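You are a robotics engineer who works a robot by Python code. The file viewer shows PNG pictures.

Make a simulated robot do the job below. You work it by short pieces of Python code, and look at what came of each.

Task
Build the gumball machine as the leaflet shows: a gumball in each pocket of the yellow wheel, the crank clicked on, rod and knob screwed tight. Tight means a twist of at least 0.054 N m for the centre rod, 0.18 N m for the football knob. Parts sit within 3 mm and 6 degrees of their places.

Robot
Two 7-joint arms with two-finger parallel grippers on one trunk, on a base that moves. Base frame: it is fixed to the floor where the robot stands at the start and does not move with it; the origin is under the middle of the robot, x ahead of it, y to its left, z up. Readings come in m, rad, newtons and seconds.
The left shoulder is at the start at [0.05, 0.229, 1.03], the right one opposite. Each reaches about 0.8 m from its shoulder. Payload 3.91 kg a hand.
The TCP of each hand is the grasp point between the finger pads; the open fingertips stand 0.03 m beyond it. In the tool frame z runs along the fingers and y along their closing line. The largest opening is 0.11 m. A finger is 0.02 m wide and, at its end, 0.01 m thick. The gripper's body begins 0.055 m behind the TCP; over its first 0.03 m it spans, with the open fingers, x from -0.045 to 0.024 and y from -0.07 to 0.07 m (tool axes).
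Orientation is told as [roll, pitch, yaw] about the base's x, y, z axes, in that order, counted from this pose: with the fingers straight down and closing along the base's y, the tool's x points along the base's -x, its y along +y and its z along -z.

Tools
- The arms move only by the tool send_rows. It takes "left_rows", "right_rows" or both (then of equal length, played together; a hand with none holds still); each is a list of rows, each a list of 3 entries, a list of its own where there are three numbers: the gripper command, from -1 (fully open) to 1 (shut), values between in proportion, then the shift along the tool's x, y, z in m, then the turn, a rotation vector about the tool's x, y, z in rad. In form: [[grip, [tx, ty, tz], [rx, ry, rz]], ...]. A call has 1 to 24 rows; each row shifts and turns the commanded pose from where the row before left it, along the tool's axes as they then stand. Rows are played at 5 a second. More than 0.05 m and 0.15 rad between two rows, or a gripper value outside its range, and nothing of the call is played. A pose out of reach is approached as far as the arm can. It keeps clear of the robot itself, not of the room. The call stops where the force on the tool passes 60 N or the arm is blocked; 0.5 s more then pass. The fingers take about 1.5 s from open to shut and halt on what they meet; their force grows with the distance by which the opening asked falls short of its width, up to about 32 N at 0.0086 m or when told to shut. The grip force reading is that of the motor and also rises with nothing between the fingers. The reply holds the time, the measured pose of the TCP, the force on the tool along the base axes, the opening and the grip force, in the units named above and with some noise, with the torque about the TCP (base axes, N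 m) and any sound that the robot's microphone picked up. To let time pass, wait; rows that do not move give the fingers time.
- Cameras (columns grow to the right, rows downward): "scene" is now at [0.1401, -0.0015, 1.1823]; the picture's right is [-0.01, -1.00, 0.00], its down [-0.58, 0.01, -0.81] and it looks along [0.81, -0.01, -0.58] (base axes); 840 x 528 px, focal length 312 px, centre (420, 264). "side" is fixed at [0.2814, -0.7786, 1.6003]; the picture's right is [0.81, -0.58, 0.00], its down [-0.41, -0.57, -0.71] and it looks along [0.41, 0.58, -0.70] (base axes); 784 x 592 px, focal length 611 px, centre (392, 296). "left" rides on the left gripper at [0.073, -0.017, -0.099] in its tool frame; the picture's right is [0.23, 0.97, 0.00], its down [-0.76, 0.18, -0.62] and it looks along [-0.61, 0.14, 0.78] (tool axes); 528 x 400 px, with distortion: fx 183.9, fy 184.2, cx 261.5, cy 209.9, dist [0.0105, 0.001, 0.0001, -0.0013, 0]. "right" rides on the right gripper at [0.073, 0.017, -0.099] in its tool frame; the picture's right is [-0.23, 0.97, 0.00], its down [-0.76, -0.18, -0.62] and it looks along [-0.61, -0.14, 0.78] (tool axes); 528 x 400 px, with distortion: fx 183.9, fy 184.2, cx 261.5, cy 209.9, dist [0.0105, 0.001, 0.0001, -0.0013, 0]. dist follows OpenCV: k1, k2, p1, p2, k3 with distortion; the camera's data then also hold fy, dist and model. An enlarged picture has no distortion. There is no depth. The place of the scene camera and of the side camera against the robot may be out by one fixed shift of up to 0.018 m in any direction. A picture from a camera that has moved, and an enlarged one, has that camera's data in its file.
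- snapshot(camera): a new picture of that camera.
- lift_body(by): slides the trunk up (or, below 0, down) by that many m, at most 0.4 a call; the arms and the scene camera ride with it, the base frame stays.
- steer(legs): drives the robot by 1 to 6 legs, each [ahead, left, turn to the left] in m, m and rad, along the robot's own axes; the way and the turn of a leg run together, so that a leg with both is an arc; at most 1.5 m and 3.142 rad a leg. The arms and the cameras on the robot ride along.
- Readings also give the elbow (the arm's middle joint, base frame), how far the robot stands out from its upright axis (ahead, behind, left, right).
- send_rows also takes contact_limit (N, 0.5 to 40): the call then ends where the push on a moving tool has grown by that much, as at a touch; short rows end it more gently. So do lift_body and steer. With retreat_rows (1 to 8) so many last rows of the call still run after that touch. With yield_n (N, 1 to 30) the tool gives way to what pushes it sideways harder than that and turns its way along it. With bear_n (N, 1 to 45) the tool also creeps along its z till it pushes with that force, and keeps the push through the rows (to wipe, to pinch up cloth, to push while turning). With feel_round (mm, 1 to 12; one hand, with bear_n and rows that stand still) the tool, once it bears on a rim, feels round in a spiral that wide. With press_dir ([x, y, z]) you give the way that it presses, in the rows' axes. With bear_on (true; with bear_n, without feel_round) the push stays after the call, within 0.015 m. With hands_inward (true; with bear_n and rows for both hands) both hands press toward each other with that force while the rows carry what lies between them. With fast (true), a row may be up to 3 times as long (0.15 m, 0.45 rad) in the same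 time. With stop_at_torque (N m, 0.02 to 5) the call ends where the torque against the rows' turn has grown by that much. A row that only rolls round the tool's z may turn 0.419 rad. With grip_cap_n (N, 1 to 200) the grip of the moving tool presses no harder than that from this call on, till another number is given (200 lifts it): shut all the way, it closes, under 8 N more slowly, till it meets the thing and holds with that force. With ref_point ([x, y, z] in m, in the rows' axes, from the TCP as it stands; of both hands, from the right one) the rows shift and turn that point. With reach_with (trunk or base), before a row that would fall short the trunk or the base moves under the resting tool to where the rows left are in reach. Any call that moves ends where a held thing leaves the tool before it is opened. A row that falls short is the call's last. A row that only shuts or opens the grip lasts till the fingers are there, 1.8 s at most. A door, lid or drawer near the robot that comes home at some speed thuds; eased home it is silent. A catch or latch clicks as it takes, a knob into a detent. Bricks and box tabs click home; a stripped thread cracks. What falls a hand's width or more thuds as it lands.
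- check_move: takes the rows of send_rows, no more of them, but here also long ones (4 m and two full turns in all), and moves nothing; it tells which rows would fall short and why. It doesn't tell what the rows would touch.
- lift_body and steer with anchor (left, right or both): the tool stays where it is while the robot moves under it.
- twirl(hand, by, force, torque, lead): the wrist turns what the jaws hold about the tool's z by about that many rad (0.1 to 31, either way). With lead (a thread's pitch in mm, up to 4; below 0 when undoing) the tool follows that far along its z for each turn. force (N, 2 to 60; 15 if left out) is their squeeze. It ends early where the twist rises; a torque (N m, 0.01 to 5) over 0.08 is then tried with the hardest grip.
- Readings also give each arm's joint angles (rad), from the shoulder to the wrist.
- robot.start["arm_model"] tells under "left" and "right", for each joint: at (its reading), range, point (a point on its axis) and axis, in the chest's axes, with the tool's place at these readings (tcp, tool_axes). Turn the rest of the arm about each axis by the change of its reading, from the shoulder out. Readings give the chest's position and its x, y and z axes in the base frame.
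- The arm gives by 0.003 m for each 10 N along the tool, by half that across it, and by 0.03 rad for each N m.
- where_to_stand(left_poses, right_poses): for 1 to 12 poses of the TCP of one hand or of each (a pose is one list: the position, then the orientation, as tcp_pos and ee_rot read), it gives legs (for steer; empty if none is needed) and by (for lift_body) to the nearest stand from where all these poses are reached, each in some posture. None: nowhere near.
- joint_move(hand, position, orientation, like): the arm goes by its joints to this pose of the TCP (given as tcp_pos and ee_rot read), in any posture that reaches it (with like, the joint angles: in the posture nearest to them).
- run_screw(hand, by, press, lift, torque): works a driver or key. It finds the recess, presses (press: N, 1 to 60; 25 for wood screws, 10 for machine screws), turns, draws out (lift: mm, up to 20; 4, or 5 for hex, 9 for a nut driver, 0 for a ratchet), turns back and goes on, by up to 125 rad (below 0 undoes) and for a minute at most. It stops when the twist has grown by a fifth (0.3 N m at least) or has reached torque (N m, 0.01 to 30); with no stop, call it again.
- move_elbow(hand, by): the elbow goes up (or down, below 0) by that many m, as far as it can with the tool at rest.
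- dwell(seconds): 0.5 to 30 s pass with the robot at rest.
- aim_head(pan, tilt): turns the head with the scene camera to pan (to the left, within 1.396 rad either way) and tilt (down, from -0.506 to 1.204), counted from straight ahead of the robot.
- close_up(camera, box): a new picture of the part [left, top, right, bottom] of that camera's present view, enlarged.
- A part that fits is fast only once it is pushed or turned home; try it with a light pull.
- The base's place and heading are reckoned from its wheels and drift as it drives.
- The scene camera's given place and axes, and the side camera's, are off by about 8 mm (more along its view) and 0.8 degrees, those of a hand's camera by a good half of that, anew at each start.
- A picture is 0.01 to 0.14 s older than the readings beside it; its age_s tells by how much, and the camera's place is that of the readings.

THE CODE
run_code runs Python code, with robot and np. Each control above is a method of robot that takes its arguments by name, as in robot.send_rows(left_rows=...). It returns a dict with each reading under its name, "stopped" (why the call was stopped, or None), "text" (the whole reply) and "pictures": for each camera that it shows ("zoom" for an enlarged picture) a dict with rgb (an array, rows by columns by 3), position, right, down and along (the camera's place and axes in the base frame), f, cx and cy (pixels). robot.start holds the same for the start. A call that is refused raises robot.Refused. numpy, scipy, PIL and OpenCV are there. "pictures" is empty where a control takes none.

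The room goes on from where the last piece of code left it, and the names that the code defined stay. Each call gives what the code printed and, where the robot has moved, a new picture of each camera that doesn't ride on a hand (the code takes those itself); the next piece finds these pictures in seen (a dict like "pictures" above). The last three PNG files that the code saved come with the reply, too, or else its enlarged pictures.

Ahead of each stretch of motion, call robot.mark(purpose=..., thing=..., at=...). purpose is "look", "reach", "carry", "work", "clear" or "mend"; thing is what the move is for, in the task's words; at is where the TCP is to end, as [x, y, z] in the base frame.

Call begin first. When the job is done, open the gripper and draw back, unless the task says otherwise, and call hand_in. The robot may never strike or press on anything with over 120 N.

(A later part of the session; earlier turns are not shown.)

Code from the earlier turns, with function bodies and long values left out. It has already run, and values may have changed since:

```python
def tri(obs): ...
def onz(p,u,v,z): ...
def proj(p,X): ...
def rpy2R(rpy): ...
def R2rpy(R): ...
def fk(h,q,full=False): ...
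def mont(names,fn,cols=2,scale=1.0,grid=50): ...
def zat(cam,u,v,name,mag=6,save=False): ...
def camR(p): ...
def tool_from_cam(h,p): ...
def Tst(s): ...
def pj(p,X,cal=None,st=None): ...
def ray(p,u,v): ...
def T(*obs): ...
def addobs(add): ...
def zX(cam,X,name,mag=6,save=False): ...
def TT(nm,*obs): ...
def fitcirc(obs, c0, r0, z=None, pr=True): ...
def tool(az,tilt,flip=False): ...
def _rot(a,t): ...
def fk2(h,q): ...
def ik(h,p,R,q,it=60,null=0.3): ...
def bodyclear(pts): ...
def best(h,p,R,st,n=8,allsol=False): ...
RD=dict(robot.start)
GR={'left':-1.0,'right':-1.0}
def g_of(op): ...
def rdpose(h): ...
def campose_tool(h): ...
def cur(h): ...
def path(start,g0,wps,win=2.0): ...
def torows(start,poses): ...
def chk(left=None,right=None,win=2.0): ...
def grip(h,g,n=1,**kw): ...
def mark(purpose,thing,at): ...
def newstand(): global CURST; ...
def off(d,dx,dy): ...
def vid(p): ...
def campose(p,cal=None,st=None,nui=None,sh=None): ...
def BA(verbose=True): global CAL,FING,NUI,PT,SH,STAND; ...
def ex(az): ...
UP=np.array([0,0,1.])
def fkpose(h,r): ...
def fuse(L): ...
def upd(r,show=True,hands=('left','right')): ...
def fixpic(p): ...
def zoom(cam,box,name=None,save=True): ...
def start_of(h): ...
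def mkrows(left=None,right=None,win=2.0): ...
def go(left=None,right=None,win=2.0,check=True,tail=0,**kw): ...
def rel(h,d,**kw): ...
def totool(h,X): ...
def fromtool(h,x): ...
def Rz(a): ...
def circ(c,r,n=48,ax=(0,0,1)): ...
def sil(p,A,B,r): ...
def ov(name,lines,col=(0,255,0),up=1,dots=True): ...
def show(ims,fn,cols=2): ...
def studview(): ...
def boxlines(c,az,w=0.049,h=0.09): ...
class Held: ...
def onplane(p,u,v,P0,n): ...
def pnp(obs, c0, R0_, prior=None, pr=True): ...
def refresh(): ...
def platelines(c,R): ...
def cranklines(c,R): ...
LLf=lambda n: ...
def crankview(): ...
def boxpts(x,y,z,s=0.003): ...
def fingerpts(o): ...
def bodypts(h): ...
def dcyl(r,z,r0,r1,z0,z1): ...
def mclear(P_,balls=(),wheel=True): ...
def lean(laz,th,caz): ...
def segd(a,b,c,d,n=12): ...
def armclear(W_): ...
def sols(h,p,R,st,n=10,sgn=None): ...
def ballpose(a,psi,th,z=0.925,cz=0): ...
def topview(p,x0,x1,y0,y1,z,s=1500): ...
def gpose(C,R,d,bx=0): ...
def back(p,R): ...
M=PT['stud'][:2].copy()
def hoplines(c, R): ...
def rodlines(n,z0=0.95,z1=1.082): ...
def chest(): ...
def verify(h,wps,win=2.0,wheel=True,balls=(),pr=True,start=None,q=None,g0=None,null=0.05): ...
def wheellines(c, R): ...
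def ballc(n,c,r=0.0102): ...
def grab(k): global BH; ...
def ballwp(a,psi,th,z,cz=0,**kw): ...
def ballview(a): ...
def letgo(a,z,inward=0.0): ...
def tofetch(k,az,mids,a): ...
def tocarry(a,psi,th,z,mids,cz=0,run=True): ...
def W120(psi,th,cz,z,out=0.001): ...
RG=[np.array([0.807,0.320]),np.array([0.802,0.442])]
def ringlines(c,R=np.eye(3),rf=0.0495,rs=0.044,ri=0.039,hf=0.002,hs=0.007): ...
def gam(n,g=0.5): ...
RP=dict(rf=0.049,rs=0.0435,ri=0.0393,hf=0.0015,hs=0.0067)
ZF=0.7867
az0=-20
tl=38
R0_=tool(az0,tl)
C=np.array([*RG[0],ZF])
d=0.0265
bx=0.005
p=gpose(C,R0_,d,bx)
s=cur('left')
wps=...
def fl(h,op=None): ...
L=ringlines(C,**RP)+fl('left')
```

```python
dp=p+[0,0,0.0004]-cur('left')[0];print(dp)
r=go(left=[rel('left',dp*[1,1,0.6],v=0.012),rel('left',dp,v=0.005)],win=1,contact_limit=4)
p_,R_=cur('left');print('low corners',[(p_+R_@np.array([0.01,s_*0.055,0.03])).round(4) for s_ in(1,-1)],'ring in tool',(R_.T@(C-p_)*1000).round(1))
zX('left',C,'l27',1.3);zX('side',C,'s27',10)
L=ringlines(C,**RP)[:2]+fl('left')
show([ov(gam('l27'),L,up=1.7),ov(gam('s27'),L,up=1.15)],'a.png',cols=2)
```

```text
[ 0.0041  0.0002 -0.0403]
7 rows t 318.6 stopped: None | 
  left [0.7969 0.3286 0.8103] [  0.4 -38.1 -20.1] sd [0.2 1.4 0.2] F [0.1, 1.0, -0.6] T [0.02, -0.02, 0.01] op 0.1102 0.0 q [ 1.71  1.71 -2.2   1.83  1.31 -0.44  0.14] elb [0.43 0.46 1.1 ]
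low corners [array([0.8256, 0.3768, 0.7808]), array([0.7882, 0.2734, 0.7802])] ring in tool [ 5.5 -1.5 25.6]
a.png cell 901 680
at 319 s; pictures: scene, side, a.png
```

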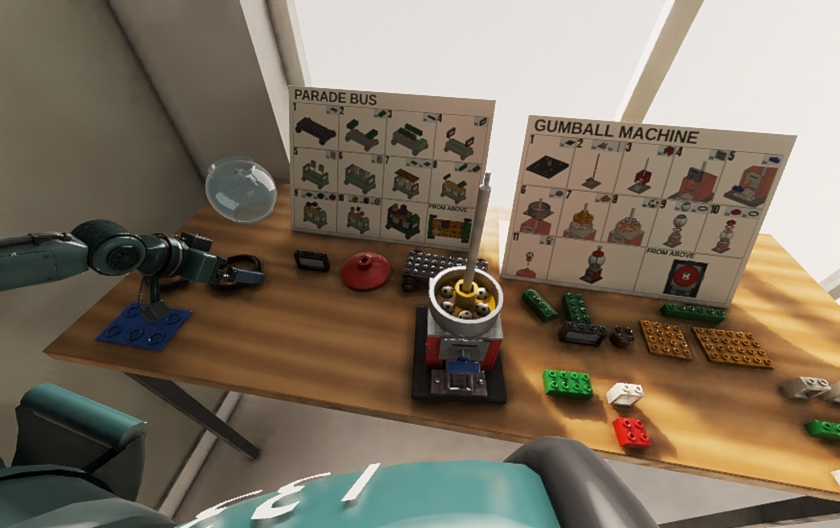

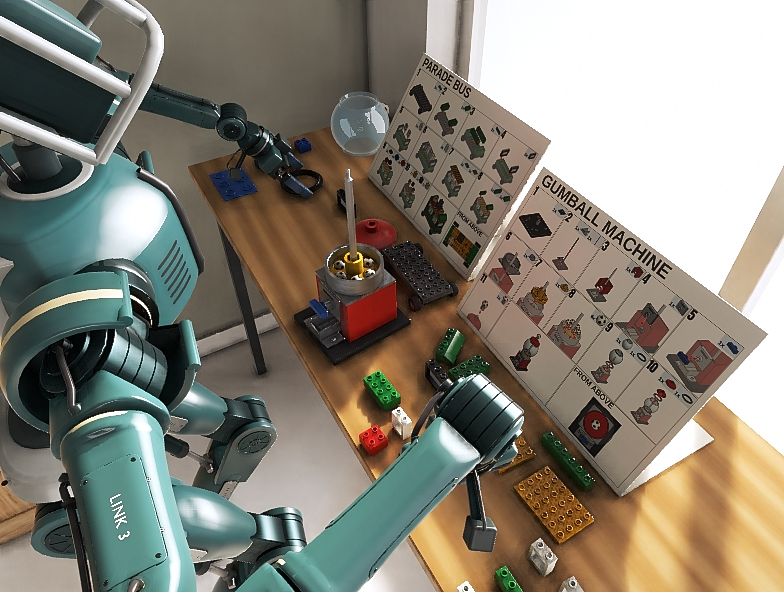

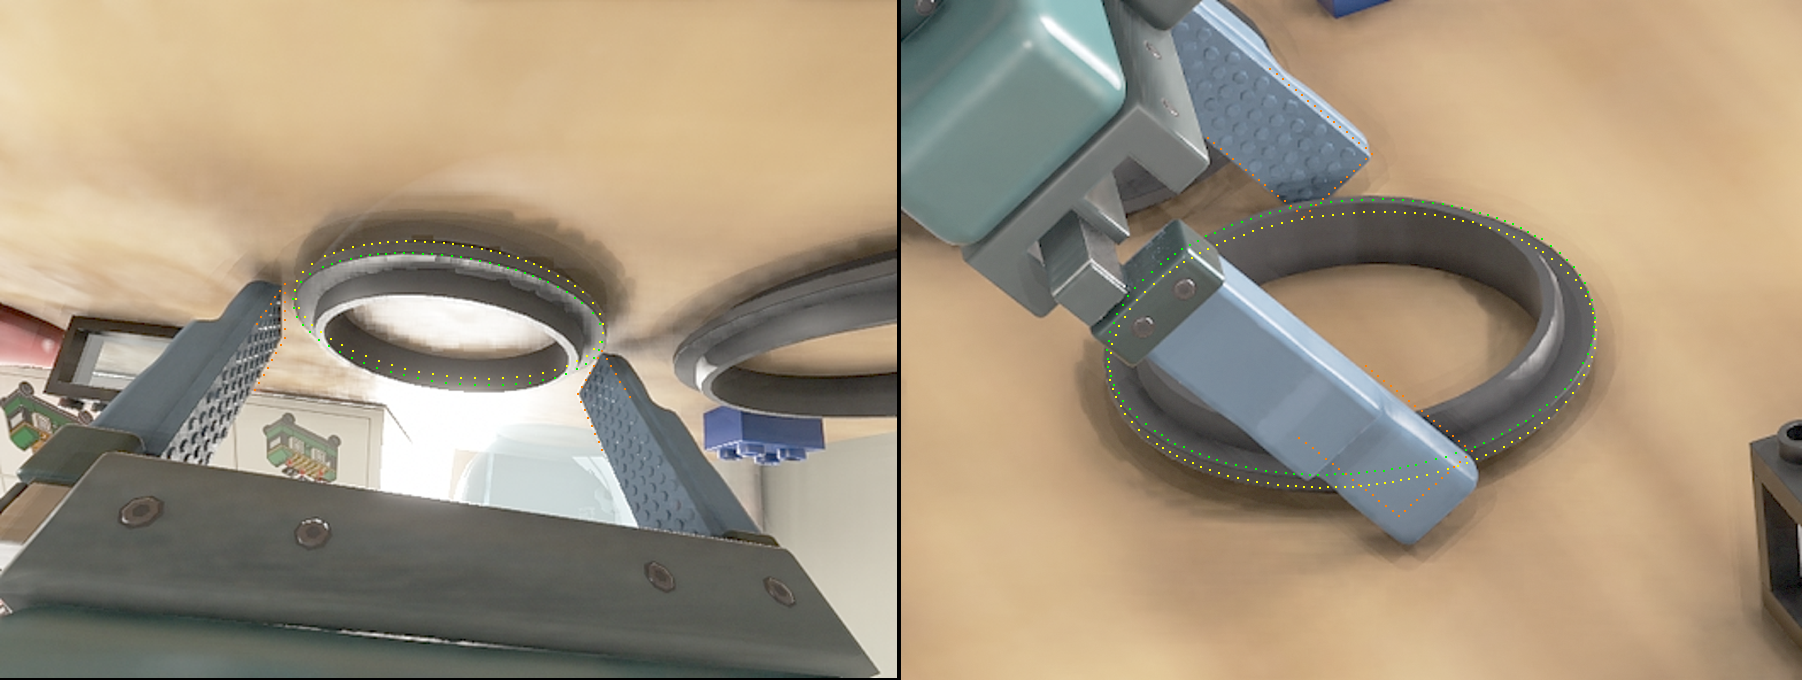

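```python
R_=cur('left')[1]
r=go(left=[rel('left',R_@np.array([0,-0.0014,0])+[0,0,0.0014],g=g_of(0.104),n=1)],win=0.01)
r=grip('left',1,n=1,grip_cap_n=10)
C1=np.array([*RG[0],ZF]);p_,R_=cur('left');ct=R_.T@(C1-p_);print(ct*1000);ct[1]=0
RH=Held('left',p_+R_@ct,np.eye(3))
```

```text
2 rows t 319.1 stopped: None | 
  left [0.7969 0.3274 0.8111] [  0.4 -38.  -20.1] sd [0.6 1.4 0.3] F [0.7, -0.5, 0.2] T [0.03, 0.03, 0.0] op 0.1038 0.1 q [ 1.71  1.71 -2.2   1.83  1.31 -0.45  0.15] elb [0.43 0.46 1.1 ]
t 320.3 stopped: None | left_mean force: [-0.02, 0.19, -0.04] | right_mean force: [-0.25, -0.07, 0.01]
  left [0.7967 0.3271 0.8113] [  0.3 -38.1 -20.2] sd [0.7 1.  0.3] F [0.0, -1.9, 0.0] T [0.01, 0.01, 0.0] op 0.0951 8.3 q [ 1.71  1.71 -2.2   1.83  1.31 -0.45  0.14] elb [0.43 0.46 1.1 ]
[ 6.4126 -0.0134 26.1779]
at 320 s; pictures: scene, side
```

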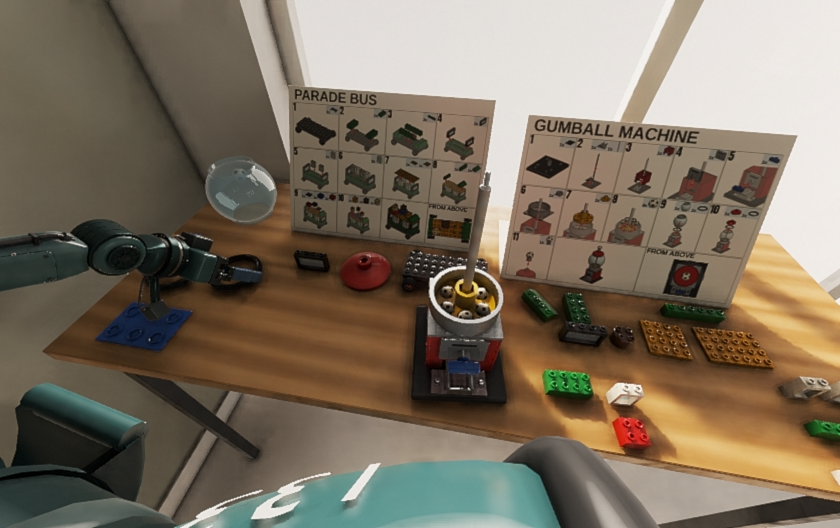

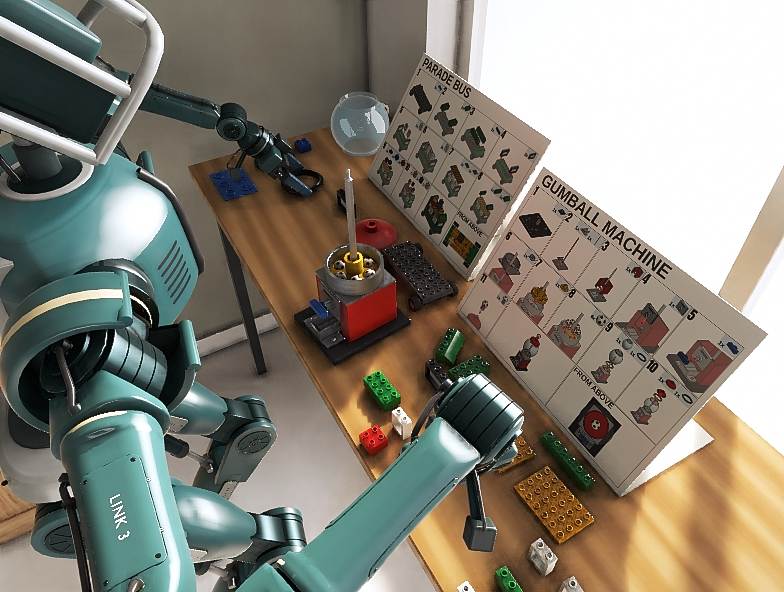

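```python
zX('left',C,'l28',2.0);zX('side',C,'s28',10)
L=ringlines(*RH.now(),**RP)+fl('left')
show([ov(gam('l28'),L,up=1.7),ov(gam('s28'),L,up=1.15)],'a.png',cols=2)
c0=RH.now()[0]
RF=Rz(-5)
wps=[RH.wp(c0+[0,0,0.03],np.eye(3),v=0.015),RH.wp([0.80,0.25,0.95],np.eye(3)),RH.wp([0.76,0.04,1.125],RF),RH.wp([*(M+[0.02,0.03]),1.135],RF),RH.wp([*(M+[-0.008,0.004]),1.125],RF,v=0.025),RH.wp([*(M+[-0.008,0.004]),1.0],RF,v=0.03),RH.wp([*M,0.94],RF,v=0.02)]
o,q,_=verify('left',wps);print(o[:,1].round(2),o[:,3].round(0),o[:,4].round(0))
def heldclear(H,wps,pts,win=2.0):
    P_=path(start_of(H.h),GR[H.h],wps,win);p0,R0__=cur(H.h);c,Rr=H.now();loc=(c+pts@Rr.T-p0)@R0__
    return np.array([mclear(p+loc@R.T)*1000 for p,R,g in P_])
RPTS=np.vstack([circ([0,0,z],r) for z,r in[(-.0067,.0393),(.0067,.0393),(-.0067,.0435),(0,.049)]])
print(RH.__dict__.keys())
print(heldclear(RH,wps,RPTS).round(0))
```

```text
a.png cell 901 680
left 27 rows: ikerr 0.0 margin 0.16(row 23) arm 75(row 26) body 14(row 26) fing 4.0(row 22) bodyz 0.832 elbow ymax 0.46 zmin 1.10 q [ 1.85  0.48 -1.81  2.34  1.   -1.42  1.77]
[0.4  0.44 0.5  0.55 0.47 0.41 0.36 0.31 0.28 0.27 0.27 0.3  0.33 0.35 0.35 0.36 0.37 0.37 0.33 0.28 0.23 0.19 0.17 0.16 0.17 0.17 0.17] [345. 345. 341. 328. 312. 299. 284. 268. 246. 216. 189. 165. 145. 125. 107.  99. 101. 101.  91.  70.  47.  31.  25.  19.  17.  15.  14.] [382. 382. 377. 364. 344. 326. 306. 284. 261. 242. 221. 190. 161. 130.  93.  56.  31.  22.   8.   4.   4.   4.   4.   4.   4.   4.   4.]
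dict_keys(['h', 'c', 'R'])
[359. 359. 354. 340. 321. 302. 280. 257. 235. 219. 198. 167. 136. 104.  68.  36.  26.  28.  25.  24.  24.  24.  25.  28.  30.  20.  16.]
at 320 s; pictures: a.png
```

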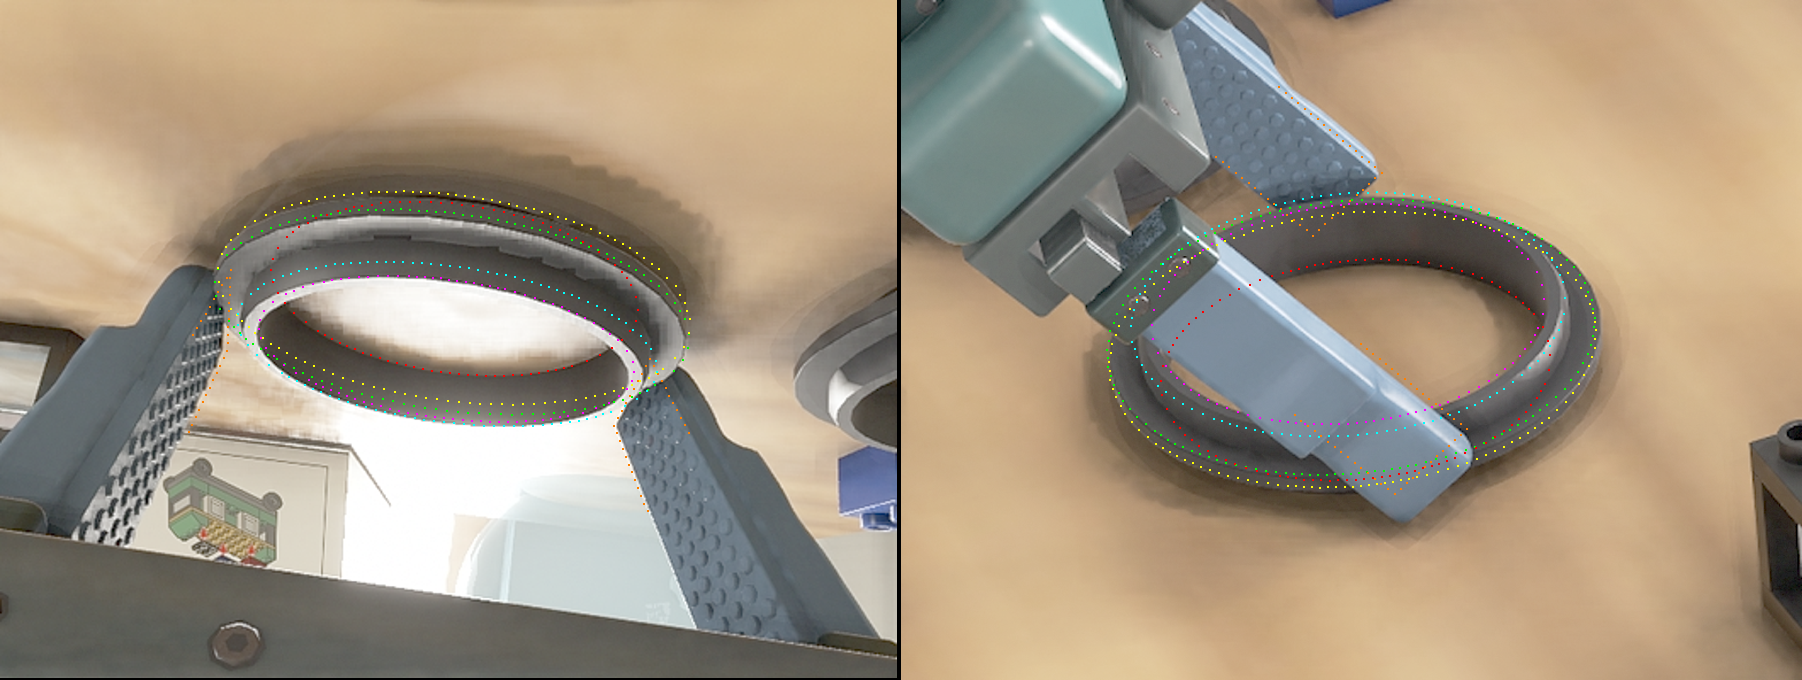

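```python
mark('carry','black ring',RH.wp([*M,0.921],RF)['p'])
r=go(left=wps[:3]+[RH.wp([*(M+[0.01,0.02]),1.135],RF),RH.wp([*(M+[-0.008,0.004]),1.128],RF,v=0.025)])
c=RH.now()[0];print(c)
zX('left',c,'l29',1.8);zX('side',c,'s29',5)
L=ringlines(*RH.now(),**RP)
show([ov(gam('l29'),L,up=1.7),ov(gam('s29'),L,up=1.15)],'a.png',cols=2)
```

```text
19 rows t 324.5 stopped: None | 
  left [ 0.6543 -0.1044  1.1532] [  0.1 -38.1 -24.9] sd [0.6 0.7 0.9] F [0.1, -0.3, -0.2] T [0.01, 0.03, 0.0] op 0.0951 8.1 q [ 2.23  0.54 -1.48  2.14  1.61 -1.53  1.46] elb [0.62 0.24 1.28]
[ 0.6644 -0.1091  1.1287]
a.png cell 901 680
at 325 s; pictures: scene, side, a.png
```

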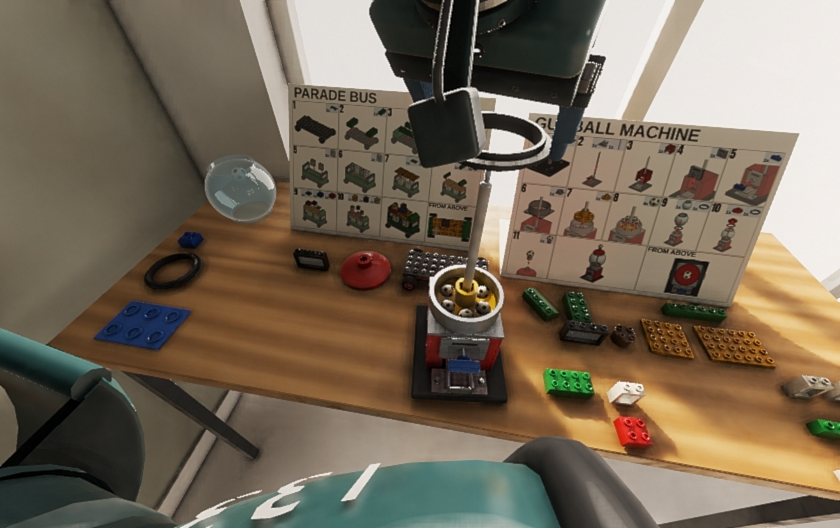

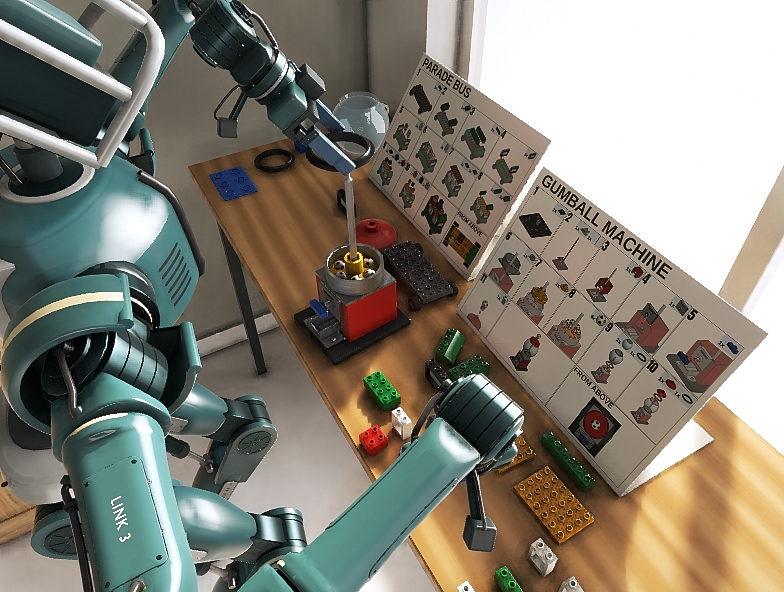

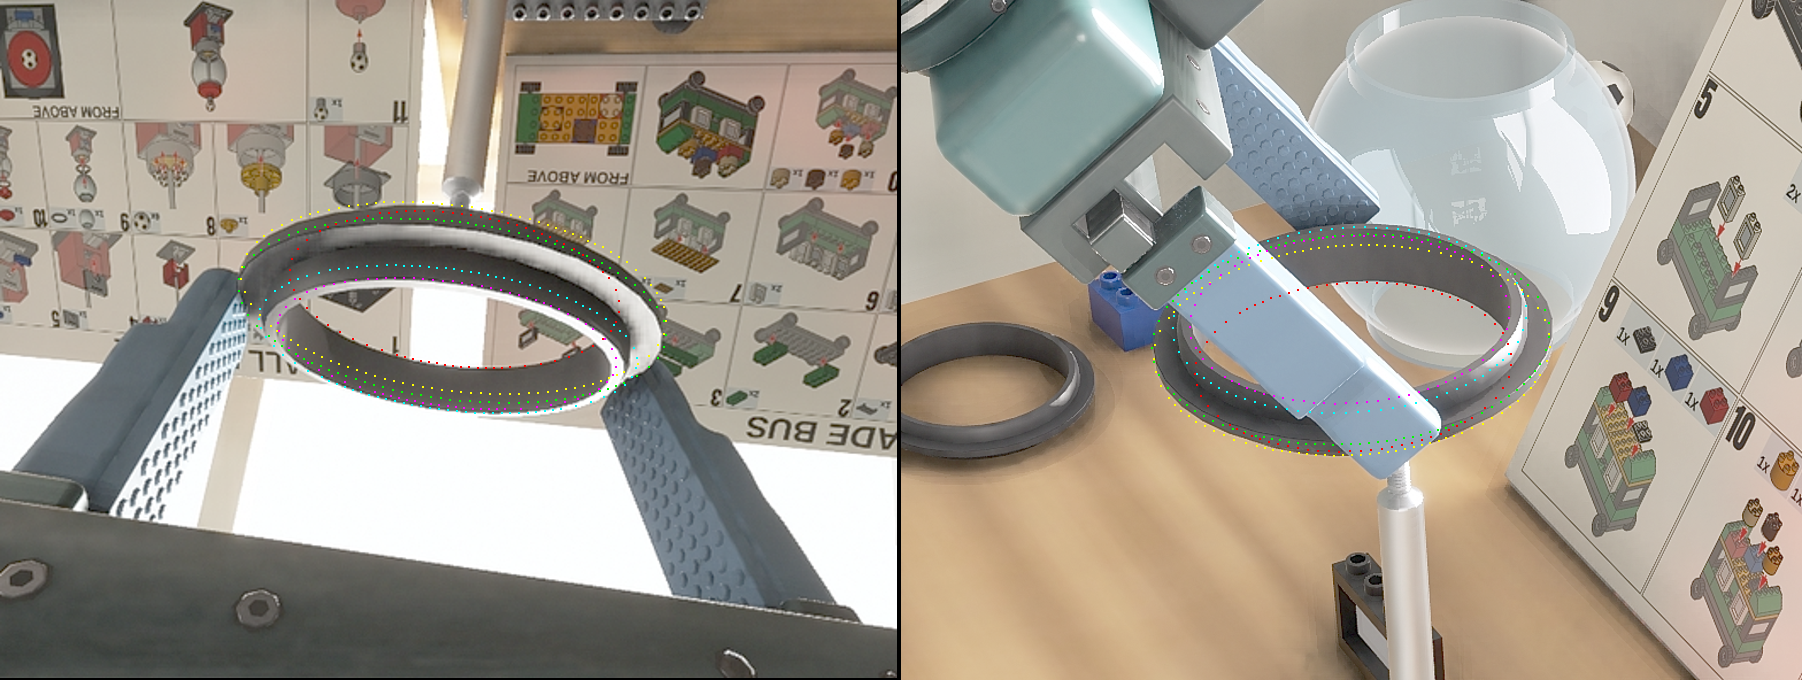

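```python
wps=[RH.wp([*(M+[-0.008,0.004]),1.0],RF,v=0.035),RH.wp([*M,0.95],RF,v=0.025),RH.wp([*M,0.934],RF,v=0.012)]
o,q,_=verify('left',wps)
r=go(left=wps)
def ringview(zr=0.9174,ri=0.0447,ro=0.0492,H=None):
    H=H or RH
    c,Rr=H.now();print(c,'off',((c[:2]-M)*1000).round(1),'axis',(Rr[:,2]*57.3).round(1))
    zX('left',c-UP*0.006,'l30',1.8);zX('side',c-UP*0.006,'s30',9);zX('scene',c-UP*0.006,'c42',6)
    L=ringlines(c,Rr,**RP)+[(circ([*M,zr],ri),(255,255,255)),(circ([*M,zr],ro),(255,128,0))]
    show([ov(gam('l30',.7),L,up=1.7),ov(gam('s30',.7),L,up=1.15),ov(gam('c42',.7),L,up=1.07)],'a.png',cols=2)
ringview()
```

```text
left 10 rows: ikerr 0.0 margin 0.17(row 5) arm 75(row 9) body 14(row 8) fing 1.0(row 9) bodyz 0.975 elbow ymax 0.23 zmin 1.19 q [ 1.88  0.48 -1.85  2.34  1.   -1.39  1.79]
10 rows t 327.0 stopped: None | 
  left [ 0.6635 -0.1085  0.9591] [  0.2 -38.1 -25.1] sd [0.5 0.4 0.5] F [0.1, 0.5, -1.0] T [0.01, -0.02, 0.02] op 0.0951 8.2 q [ 1.88  0.48 -1.85  2.35  1.   -1.39  1.79] elb [0.67 0.2  1.19]
[ 0.6736 -0.1132  0.9345] off [ 0.7 -0. ] axis [ 0.1  0.1 57.3]
a.png cell 901 680
at 327 s; pictures: scene, side, a.png
```

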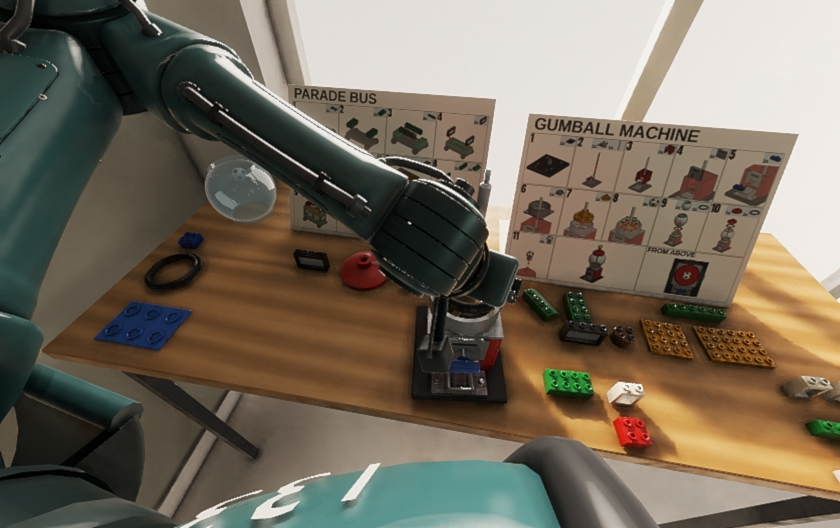

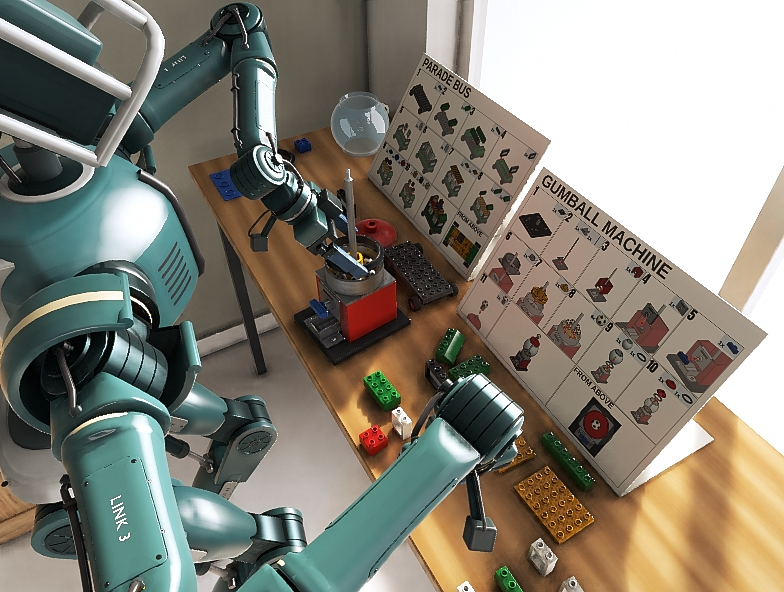

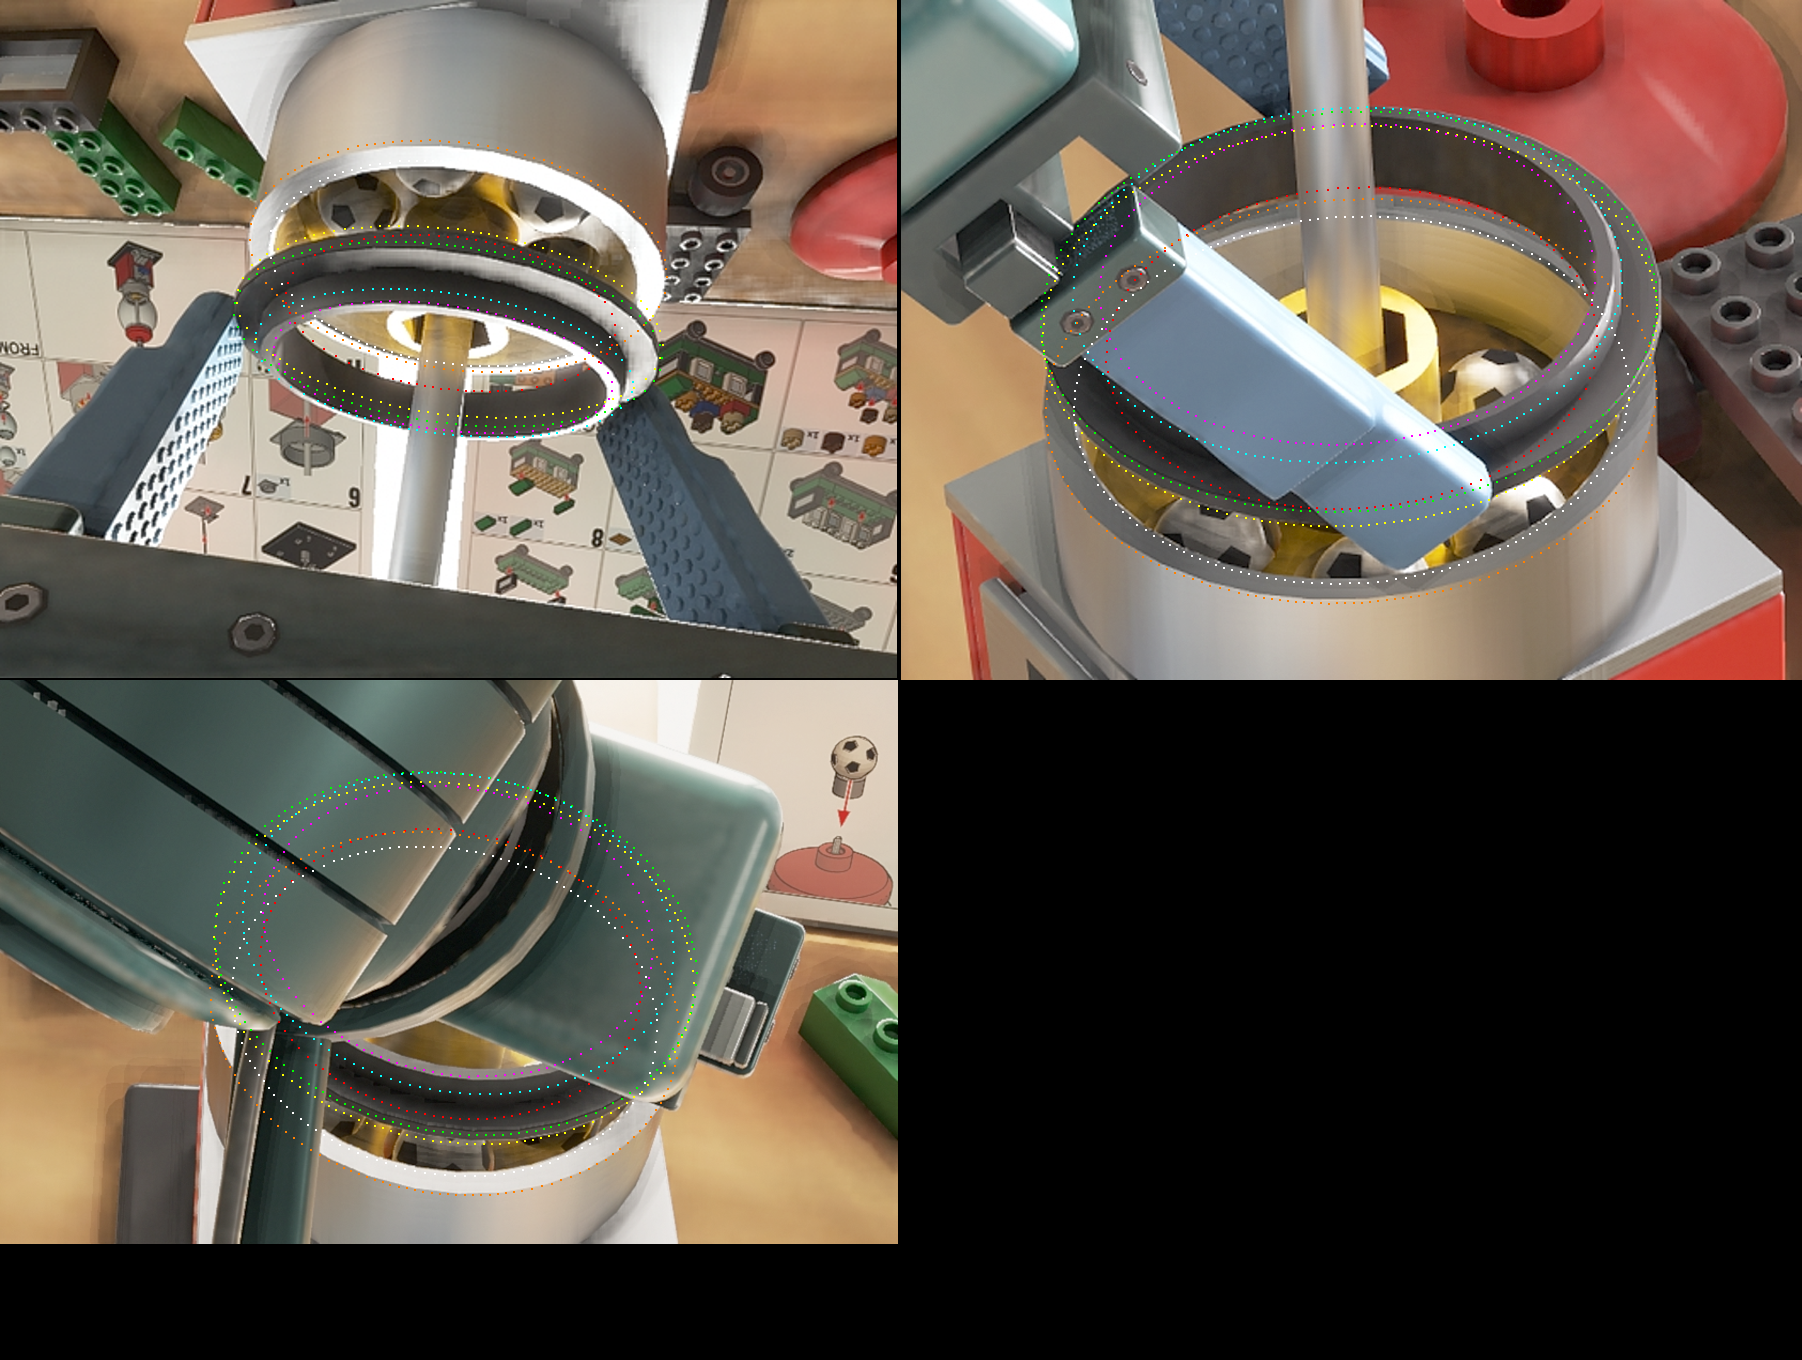

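```python
c=RH.now()[0];dp=np.array([M[0]-0.0003,M[1]+0.0001,0.9187])-c
r=go(left=[rel('left',dp*[1,1,0.4],v=0.004),rel('left',dp,v=0.0025)],win=1,contact_limit=3)
ringview()
```

```text
7 rows t 328.8 stopped: stopped in row 7 (left hand): the force on the tool changed by as much as was asked; the commanded pose now lies on the row's line, as far along as the tool got | stopped in row 7 (left hand): the force on the tool changed by as much as was asked; the commanded pose now lies on the row's line, as far along as the tool got
  left [ 0.6625 -0.1077  0.9484] [  0.1 -38.1 -25. ] sd [0.6 0.4 0.4] F [-0.2, 0.3, 0.3] T [-0.04, -0.01, -0.01] op 0.0951 8.3 q [ 1.85  0.47 -1.87  2.35  0.96 -1.39  1.81] elb [0.68 0.2  1.19]
[ 0.6725 -0.1124  0.9238] off [-0.4  0.8] axis [ 0.1  0.2 57.3]
a.png cell 901 680
at 329 s; pictures: scene, side, a.png
```

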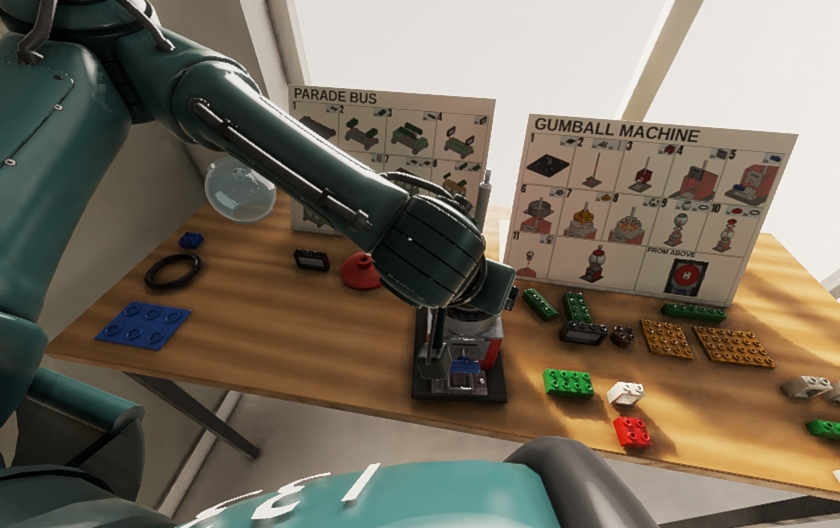

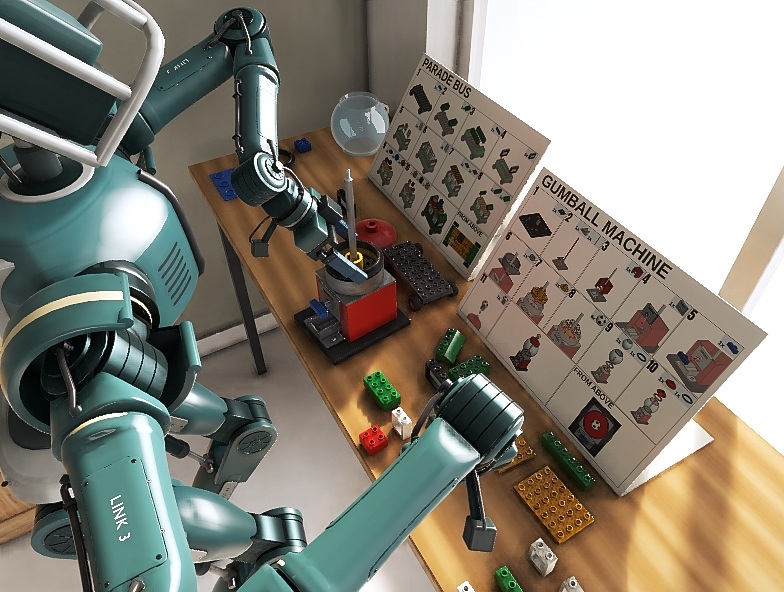

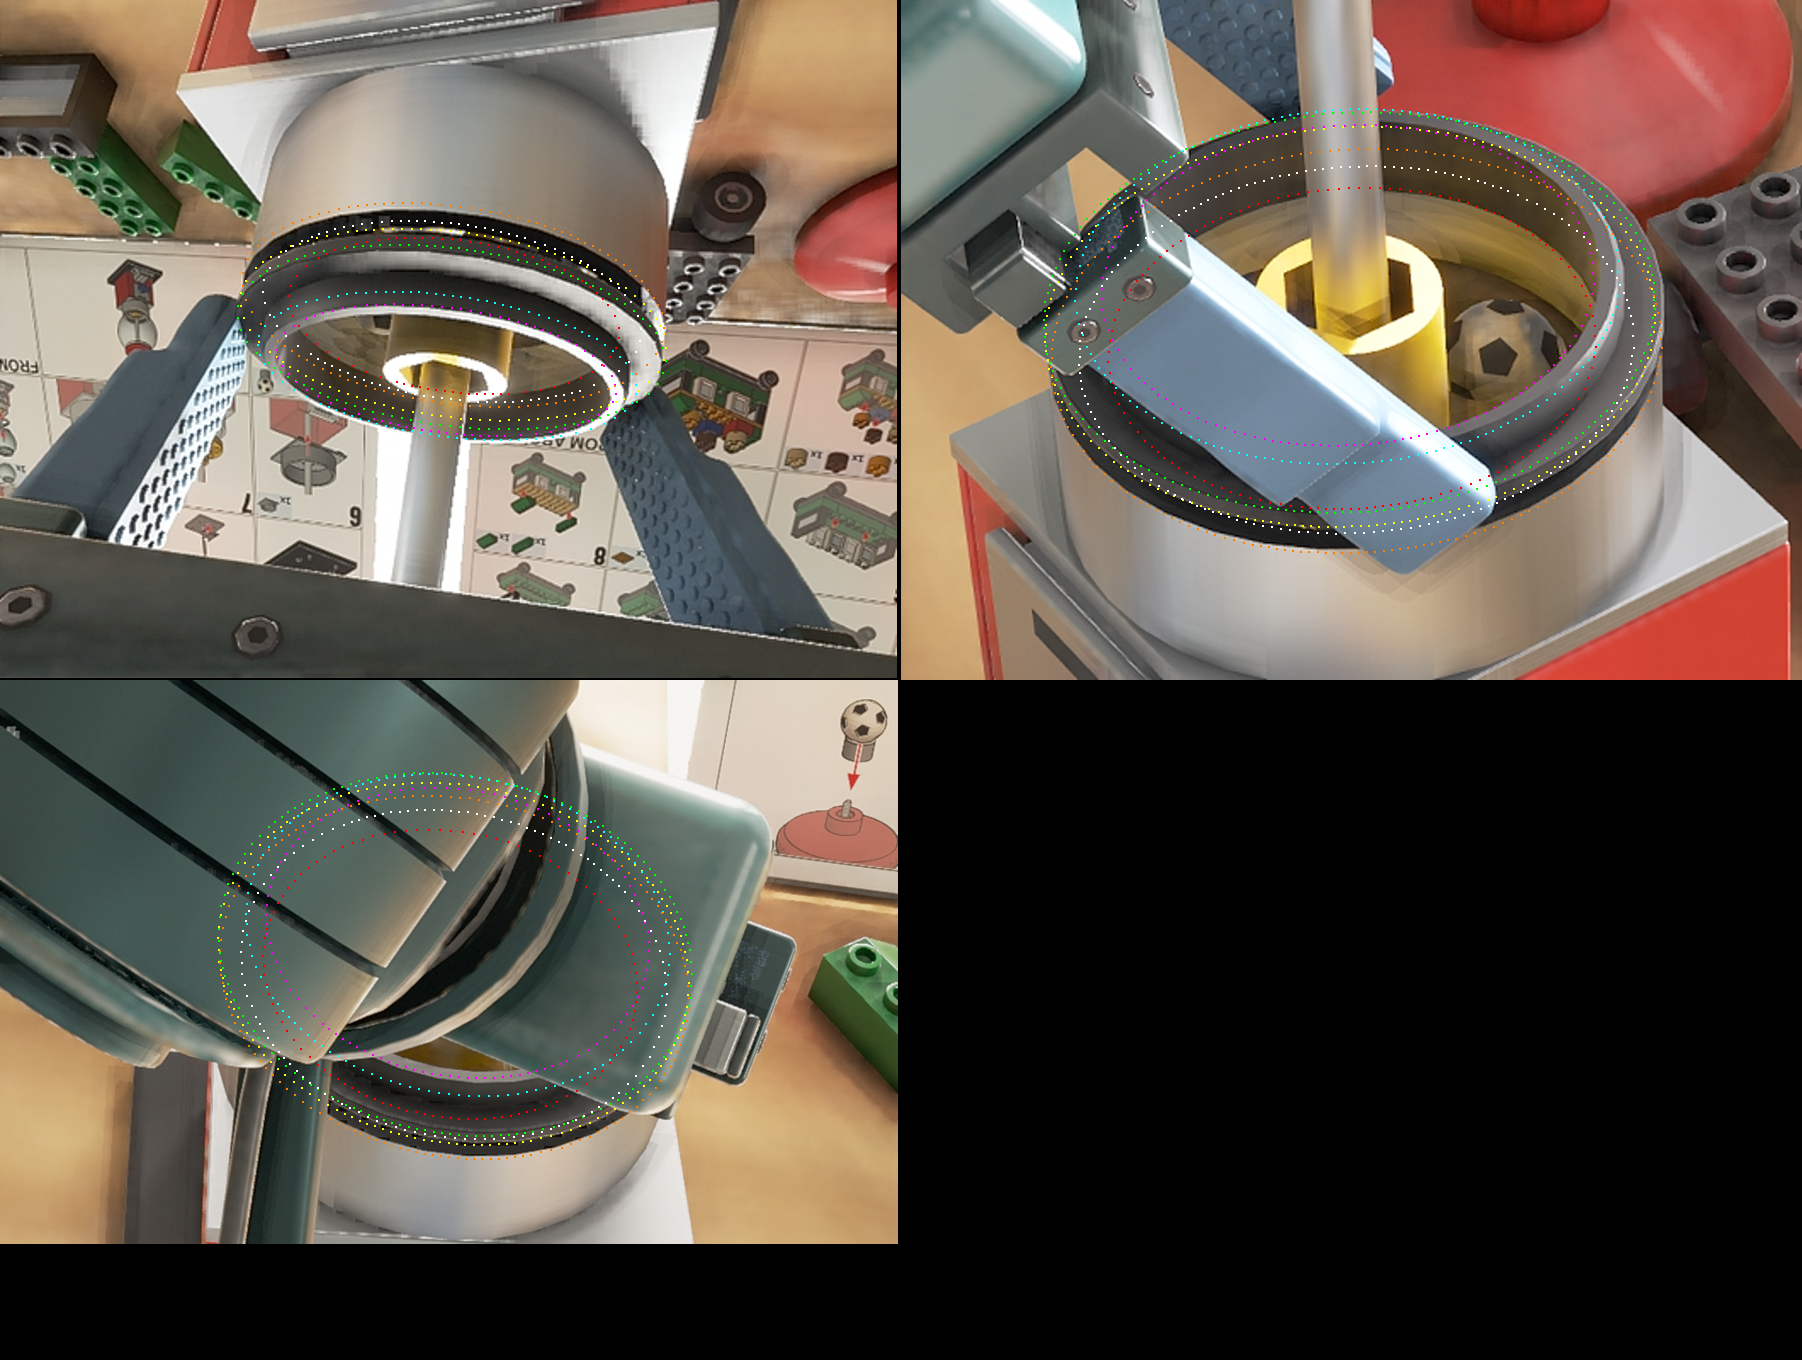

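```python
a=ex(155)
zX('left',[*(M+0.047*a[:2]),0.92],'l31',5);zX('left',[*(M+0.047*ex(100)[:2]),0.92],'l32',6);zX('left',[*(M+0.047*ex(215)[:2]),0.92],'l33',6);zX('side',[*M,0.92],'s31',9.5)
c,Rr=RH.now()
L=[(circ([*M,0.9174],0.0447),(255,255,255)),(circ([*M,0.9174],0.0492),(255,128,0)),(circ(c-UP*0.0067,0.0425),(255,0,0)),(circ(c-UP*0.0015,0.049),(255,255,0))]
show([ov(gam('l31',.45),L,up=1.7),ov(gam('l32',.45),L,up=1.7),ov(gam('l33',.45),L,up=1.7),ov(gam('s31',.45),[],up=1.15)],'a.png',cols=2)
```

```text
a.png cell 901 680
at 329 s; pictures: a.png
```

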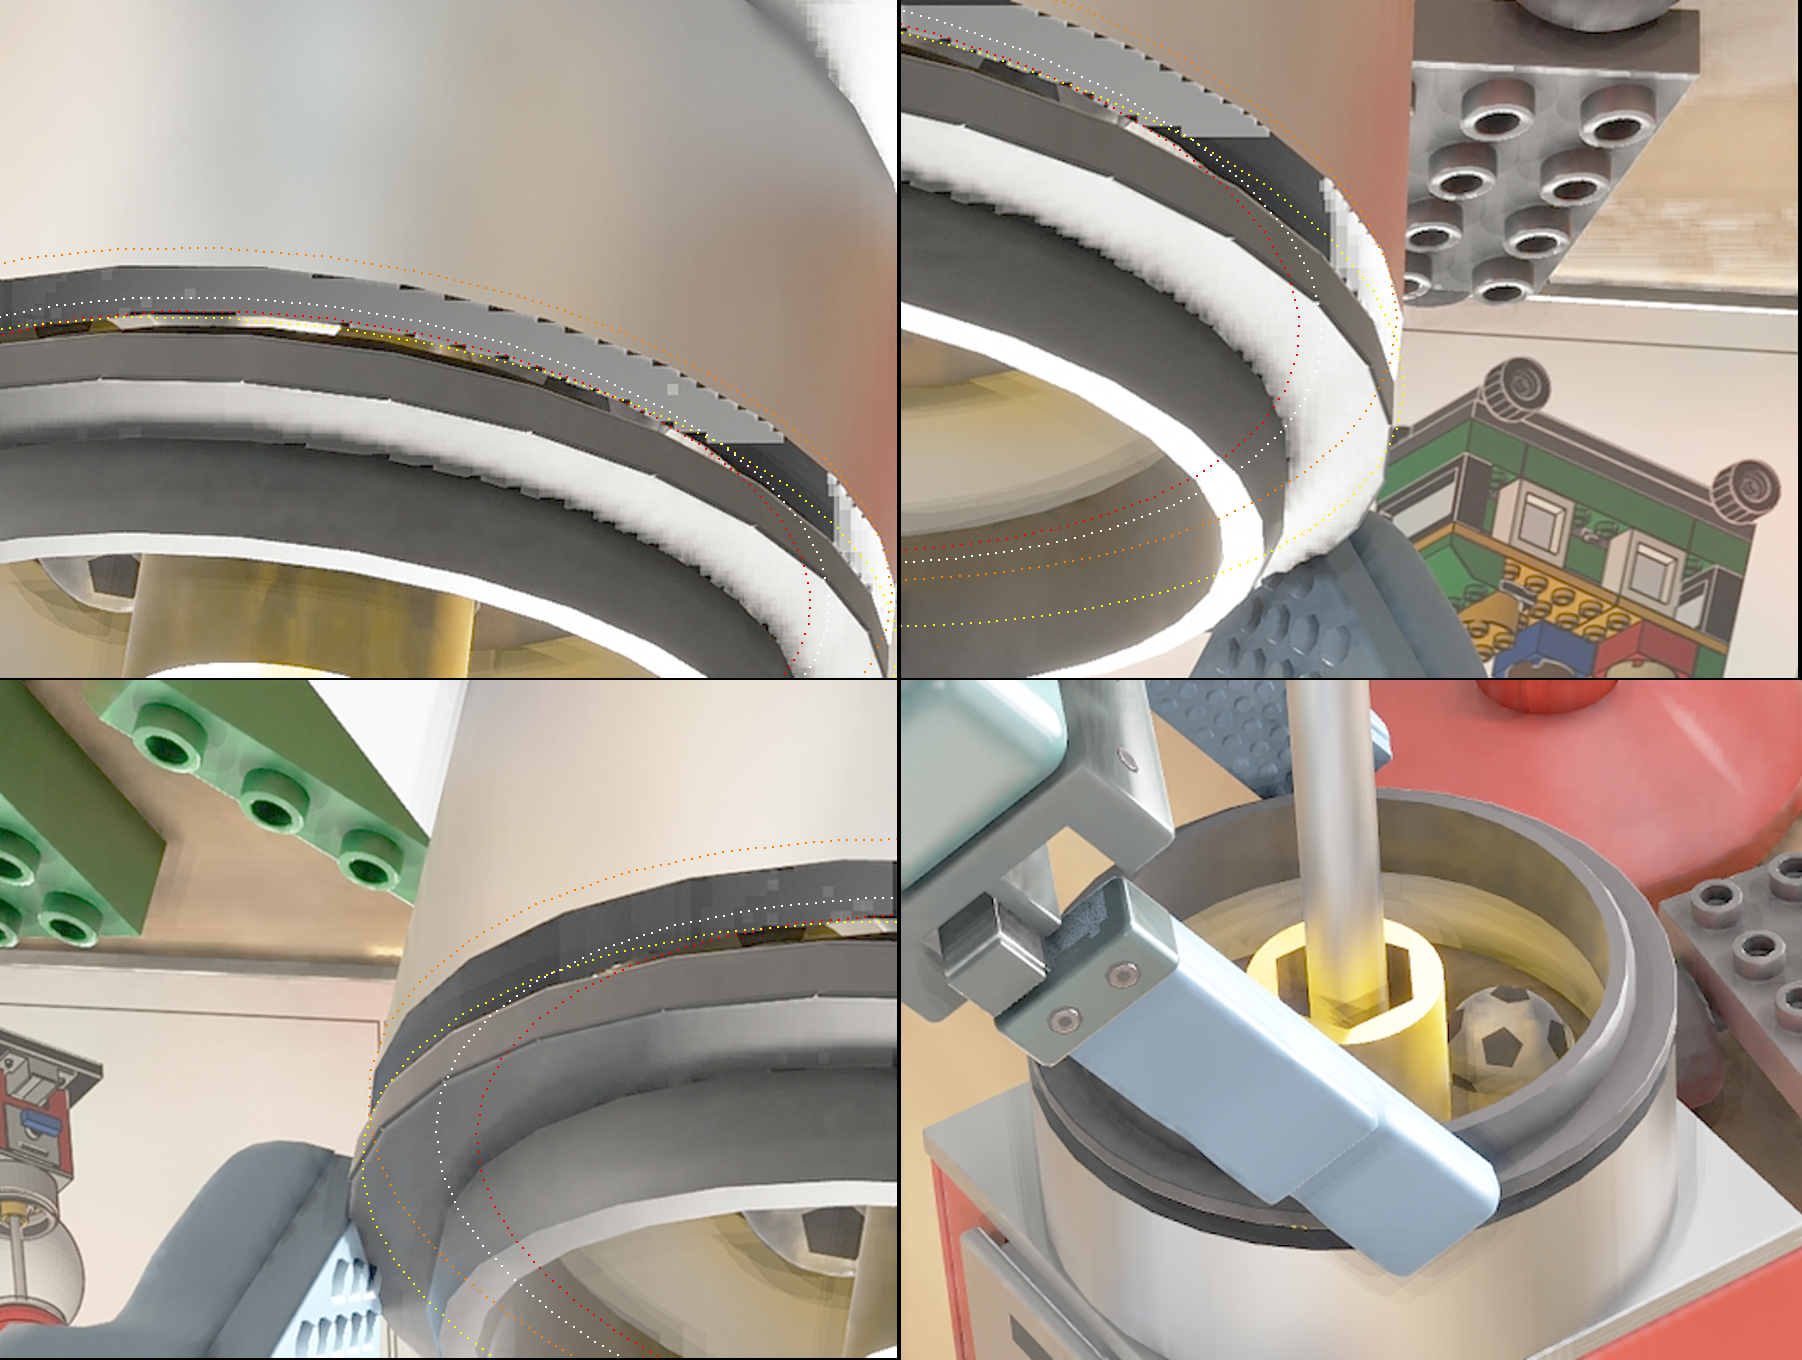

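```python
mark('clear','black ring',cur('left')[0])
r=go(left=[rel('left',[0,-0.0004,-0.0008],g=g_of(0.099),n=2),rel('left',[0,-0.0004,-0.0008],g=-1,n=1)],win=0.01)
c=np.array([*M,0.9189])
zX('left',c,'l30',1.8);zX('side',c,'s30',9)
L=ringlines(c,**RP)
GC=np.array([1.010,0.377]);zX('scene',[*GC,0.843],'c43',7);zX('side',[*GC,0.843],'s32',8)
show([ov(gam('l30',.7),L,up=1.7),ov(gam('s30',.7),L,up=1.15),ov('c43',[]),ov('s32',[])],'a.png',cols=2)
```

```text
4 rows t 329.9 stopped: None | 
  left [ 0.6629 -0.108   0.9472] [  0.  -38.1 -25. ] sd [0.9 0.3 0.4] F [-0.5, -0.9, 0.3] T [0.03, 0.01, 0.0] op 0.1103 0.1 q [ 1.85  0.47 -1.87  2.35  0.96 -1.39  1.81] elb [0.68 0.2  1.18]
a.png cell 901 680
at 330 s; pictures: scene, side, a.png
```

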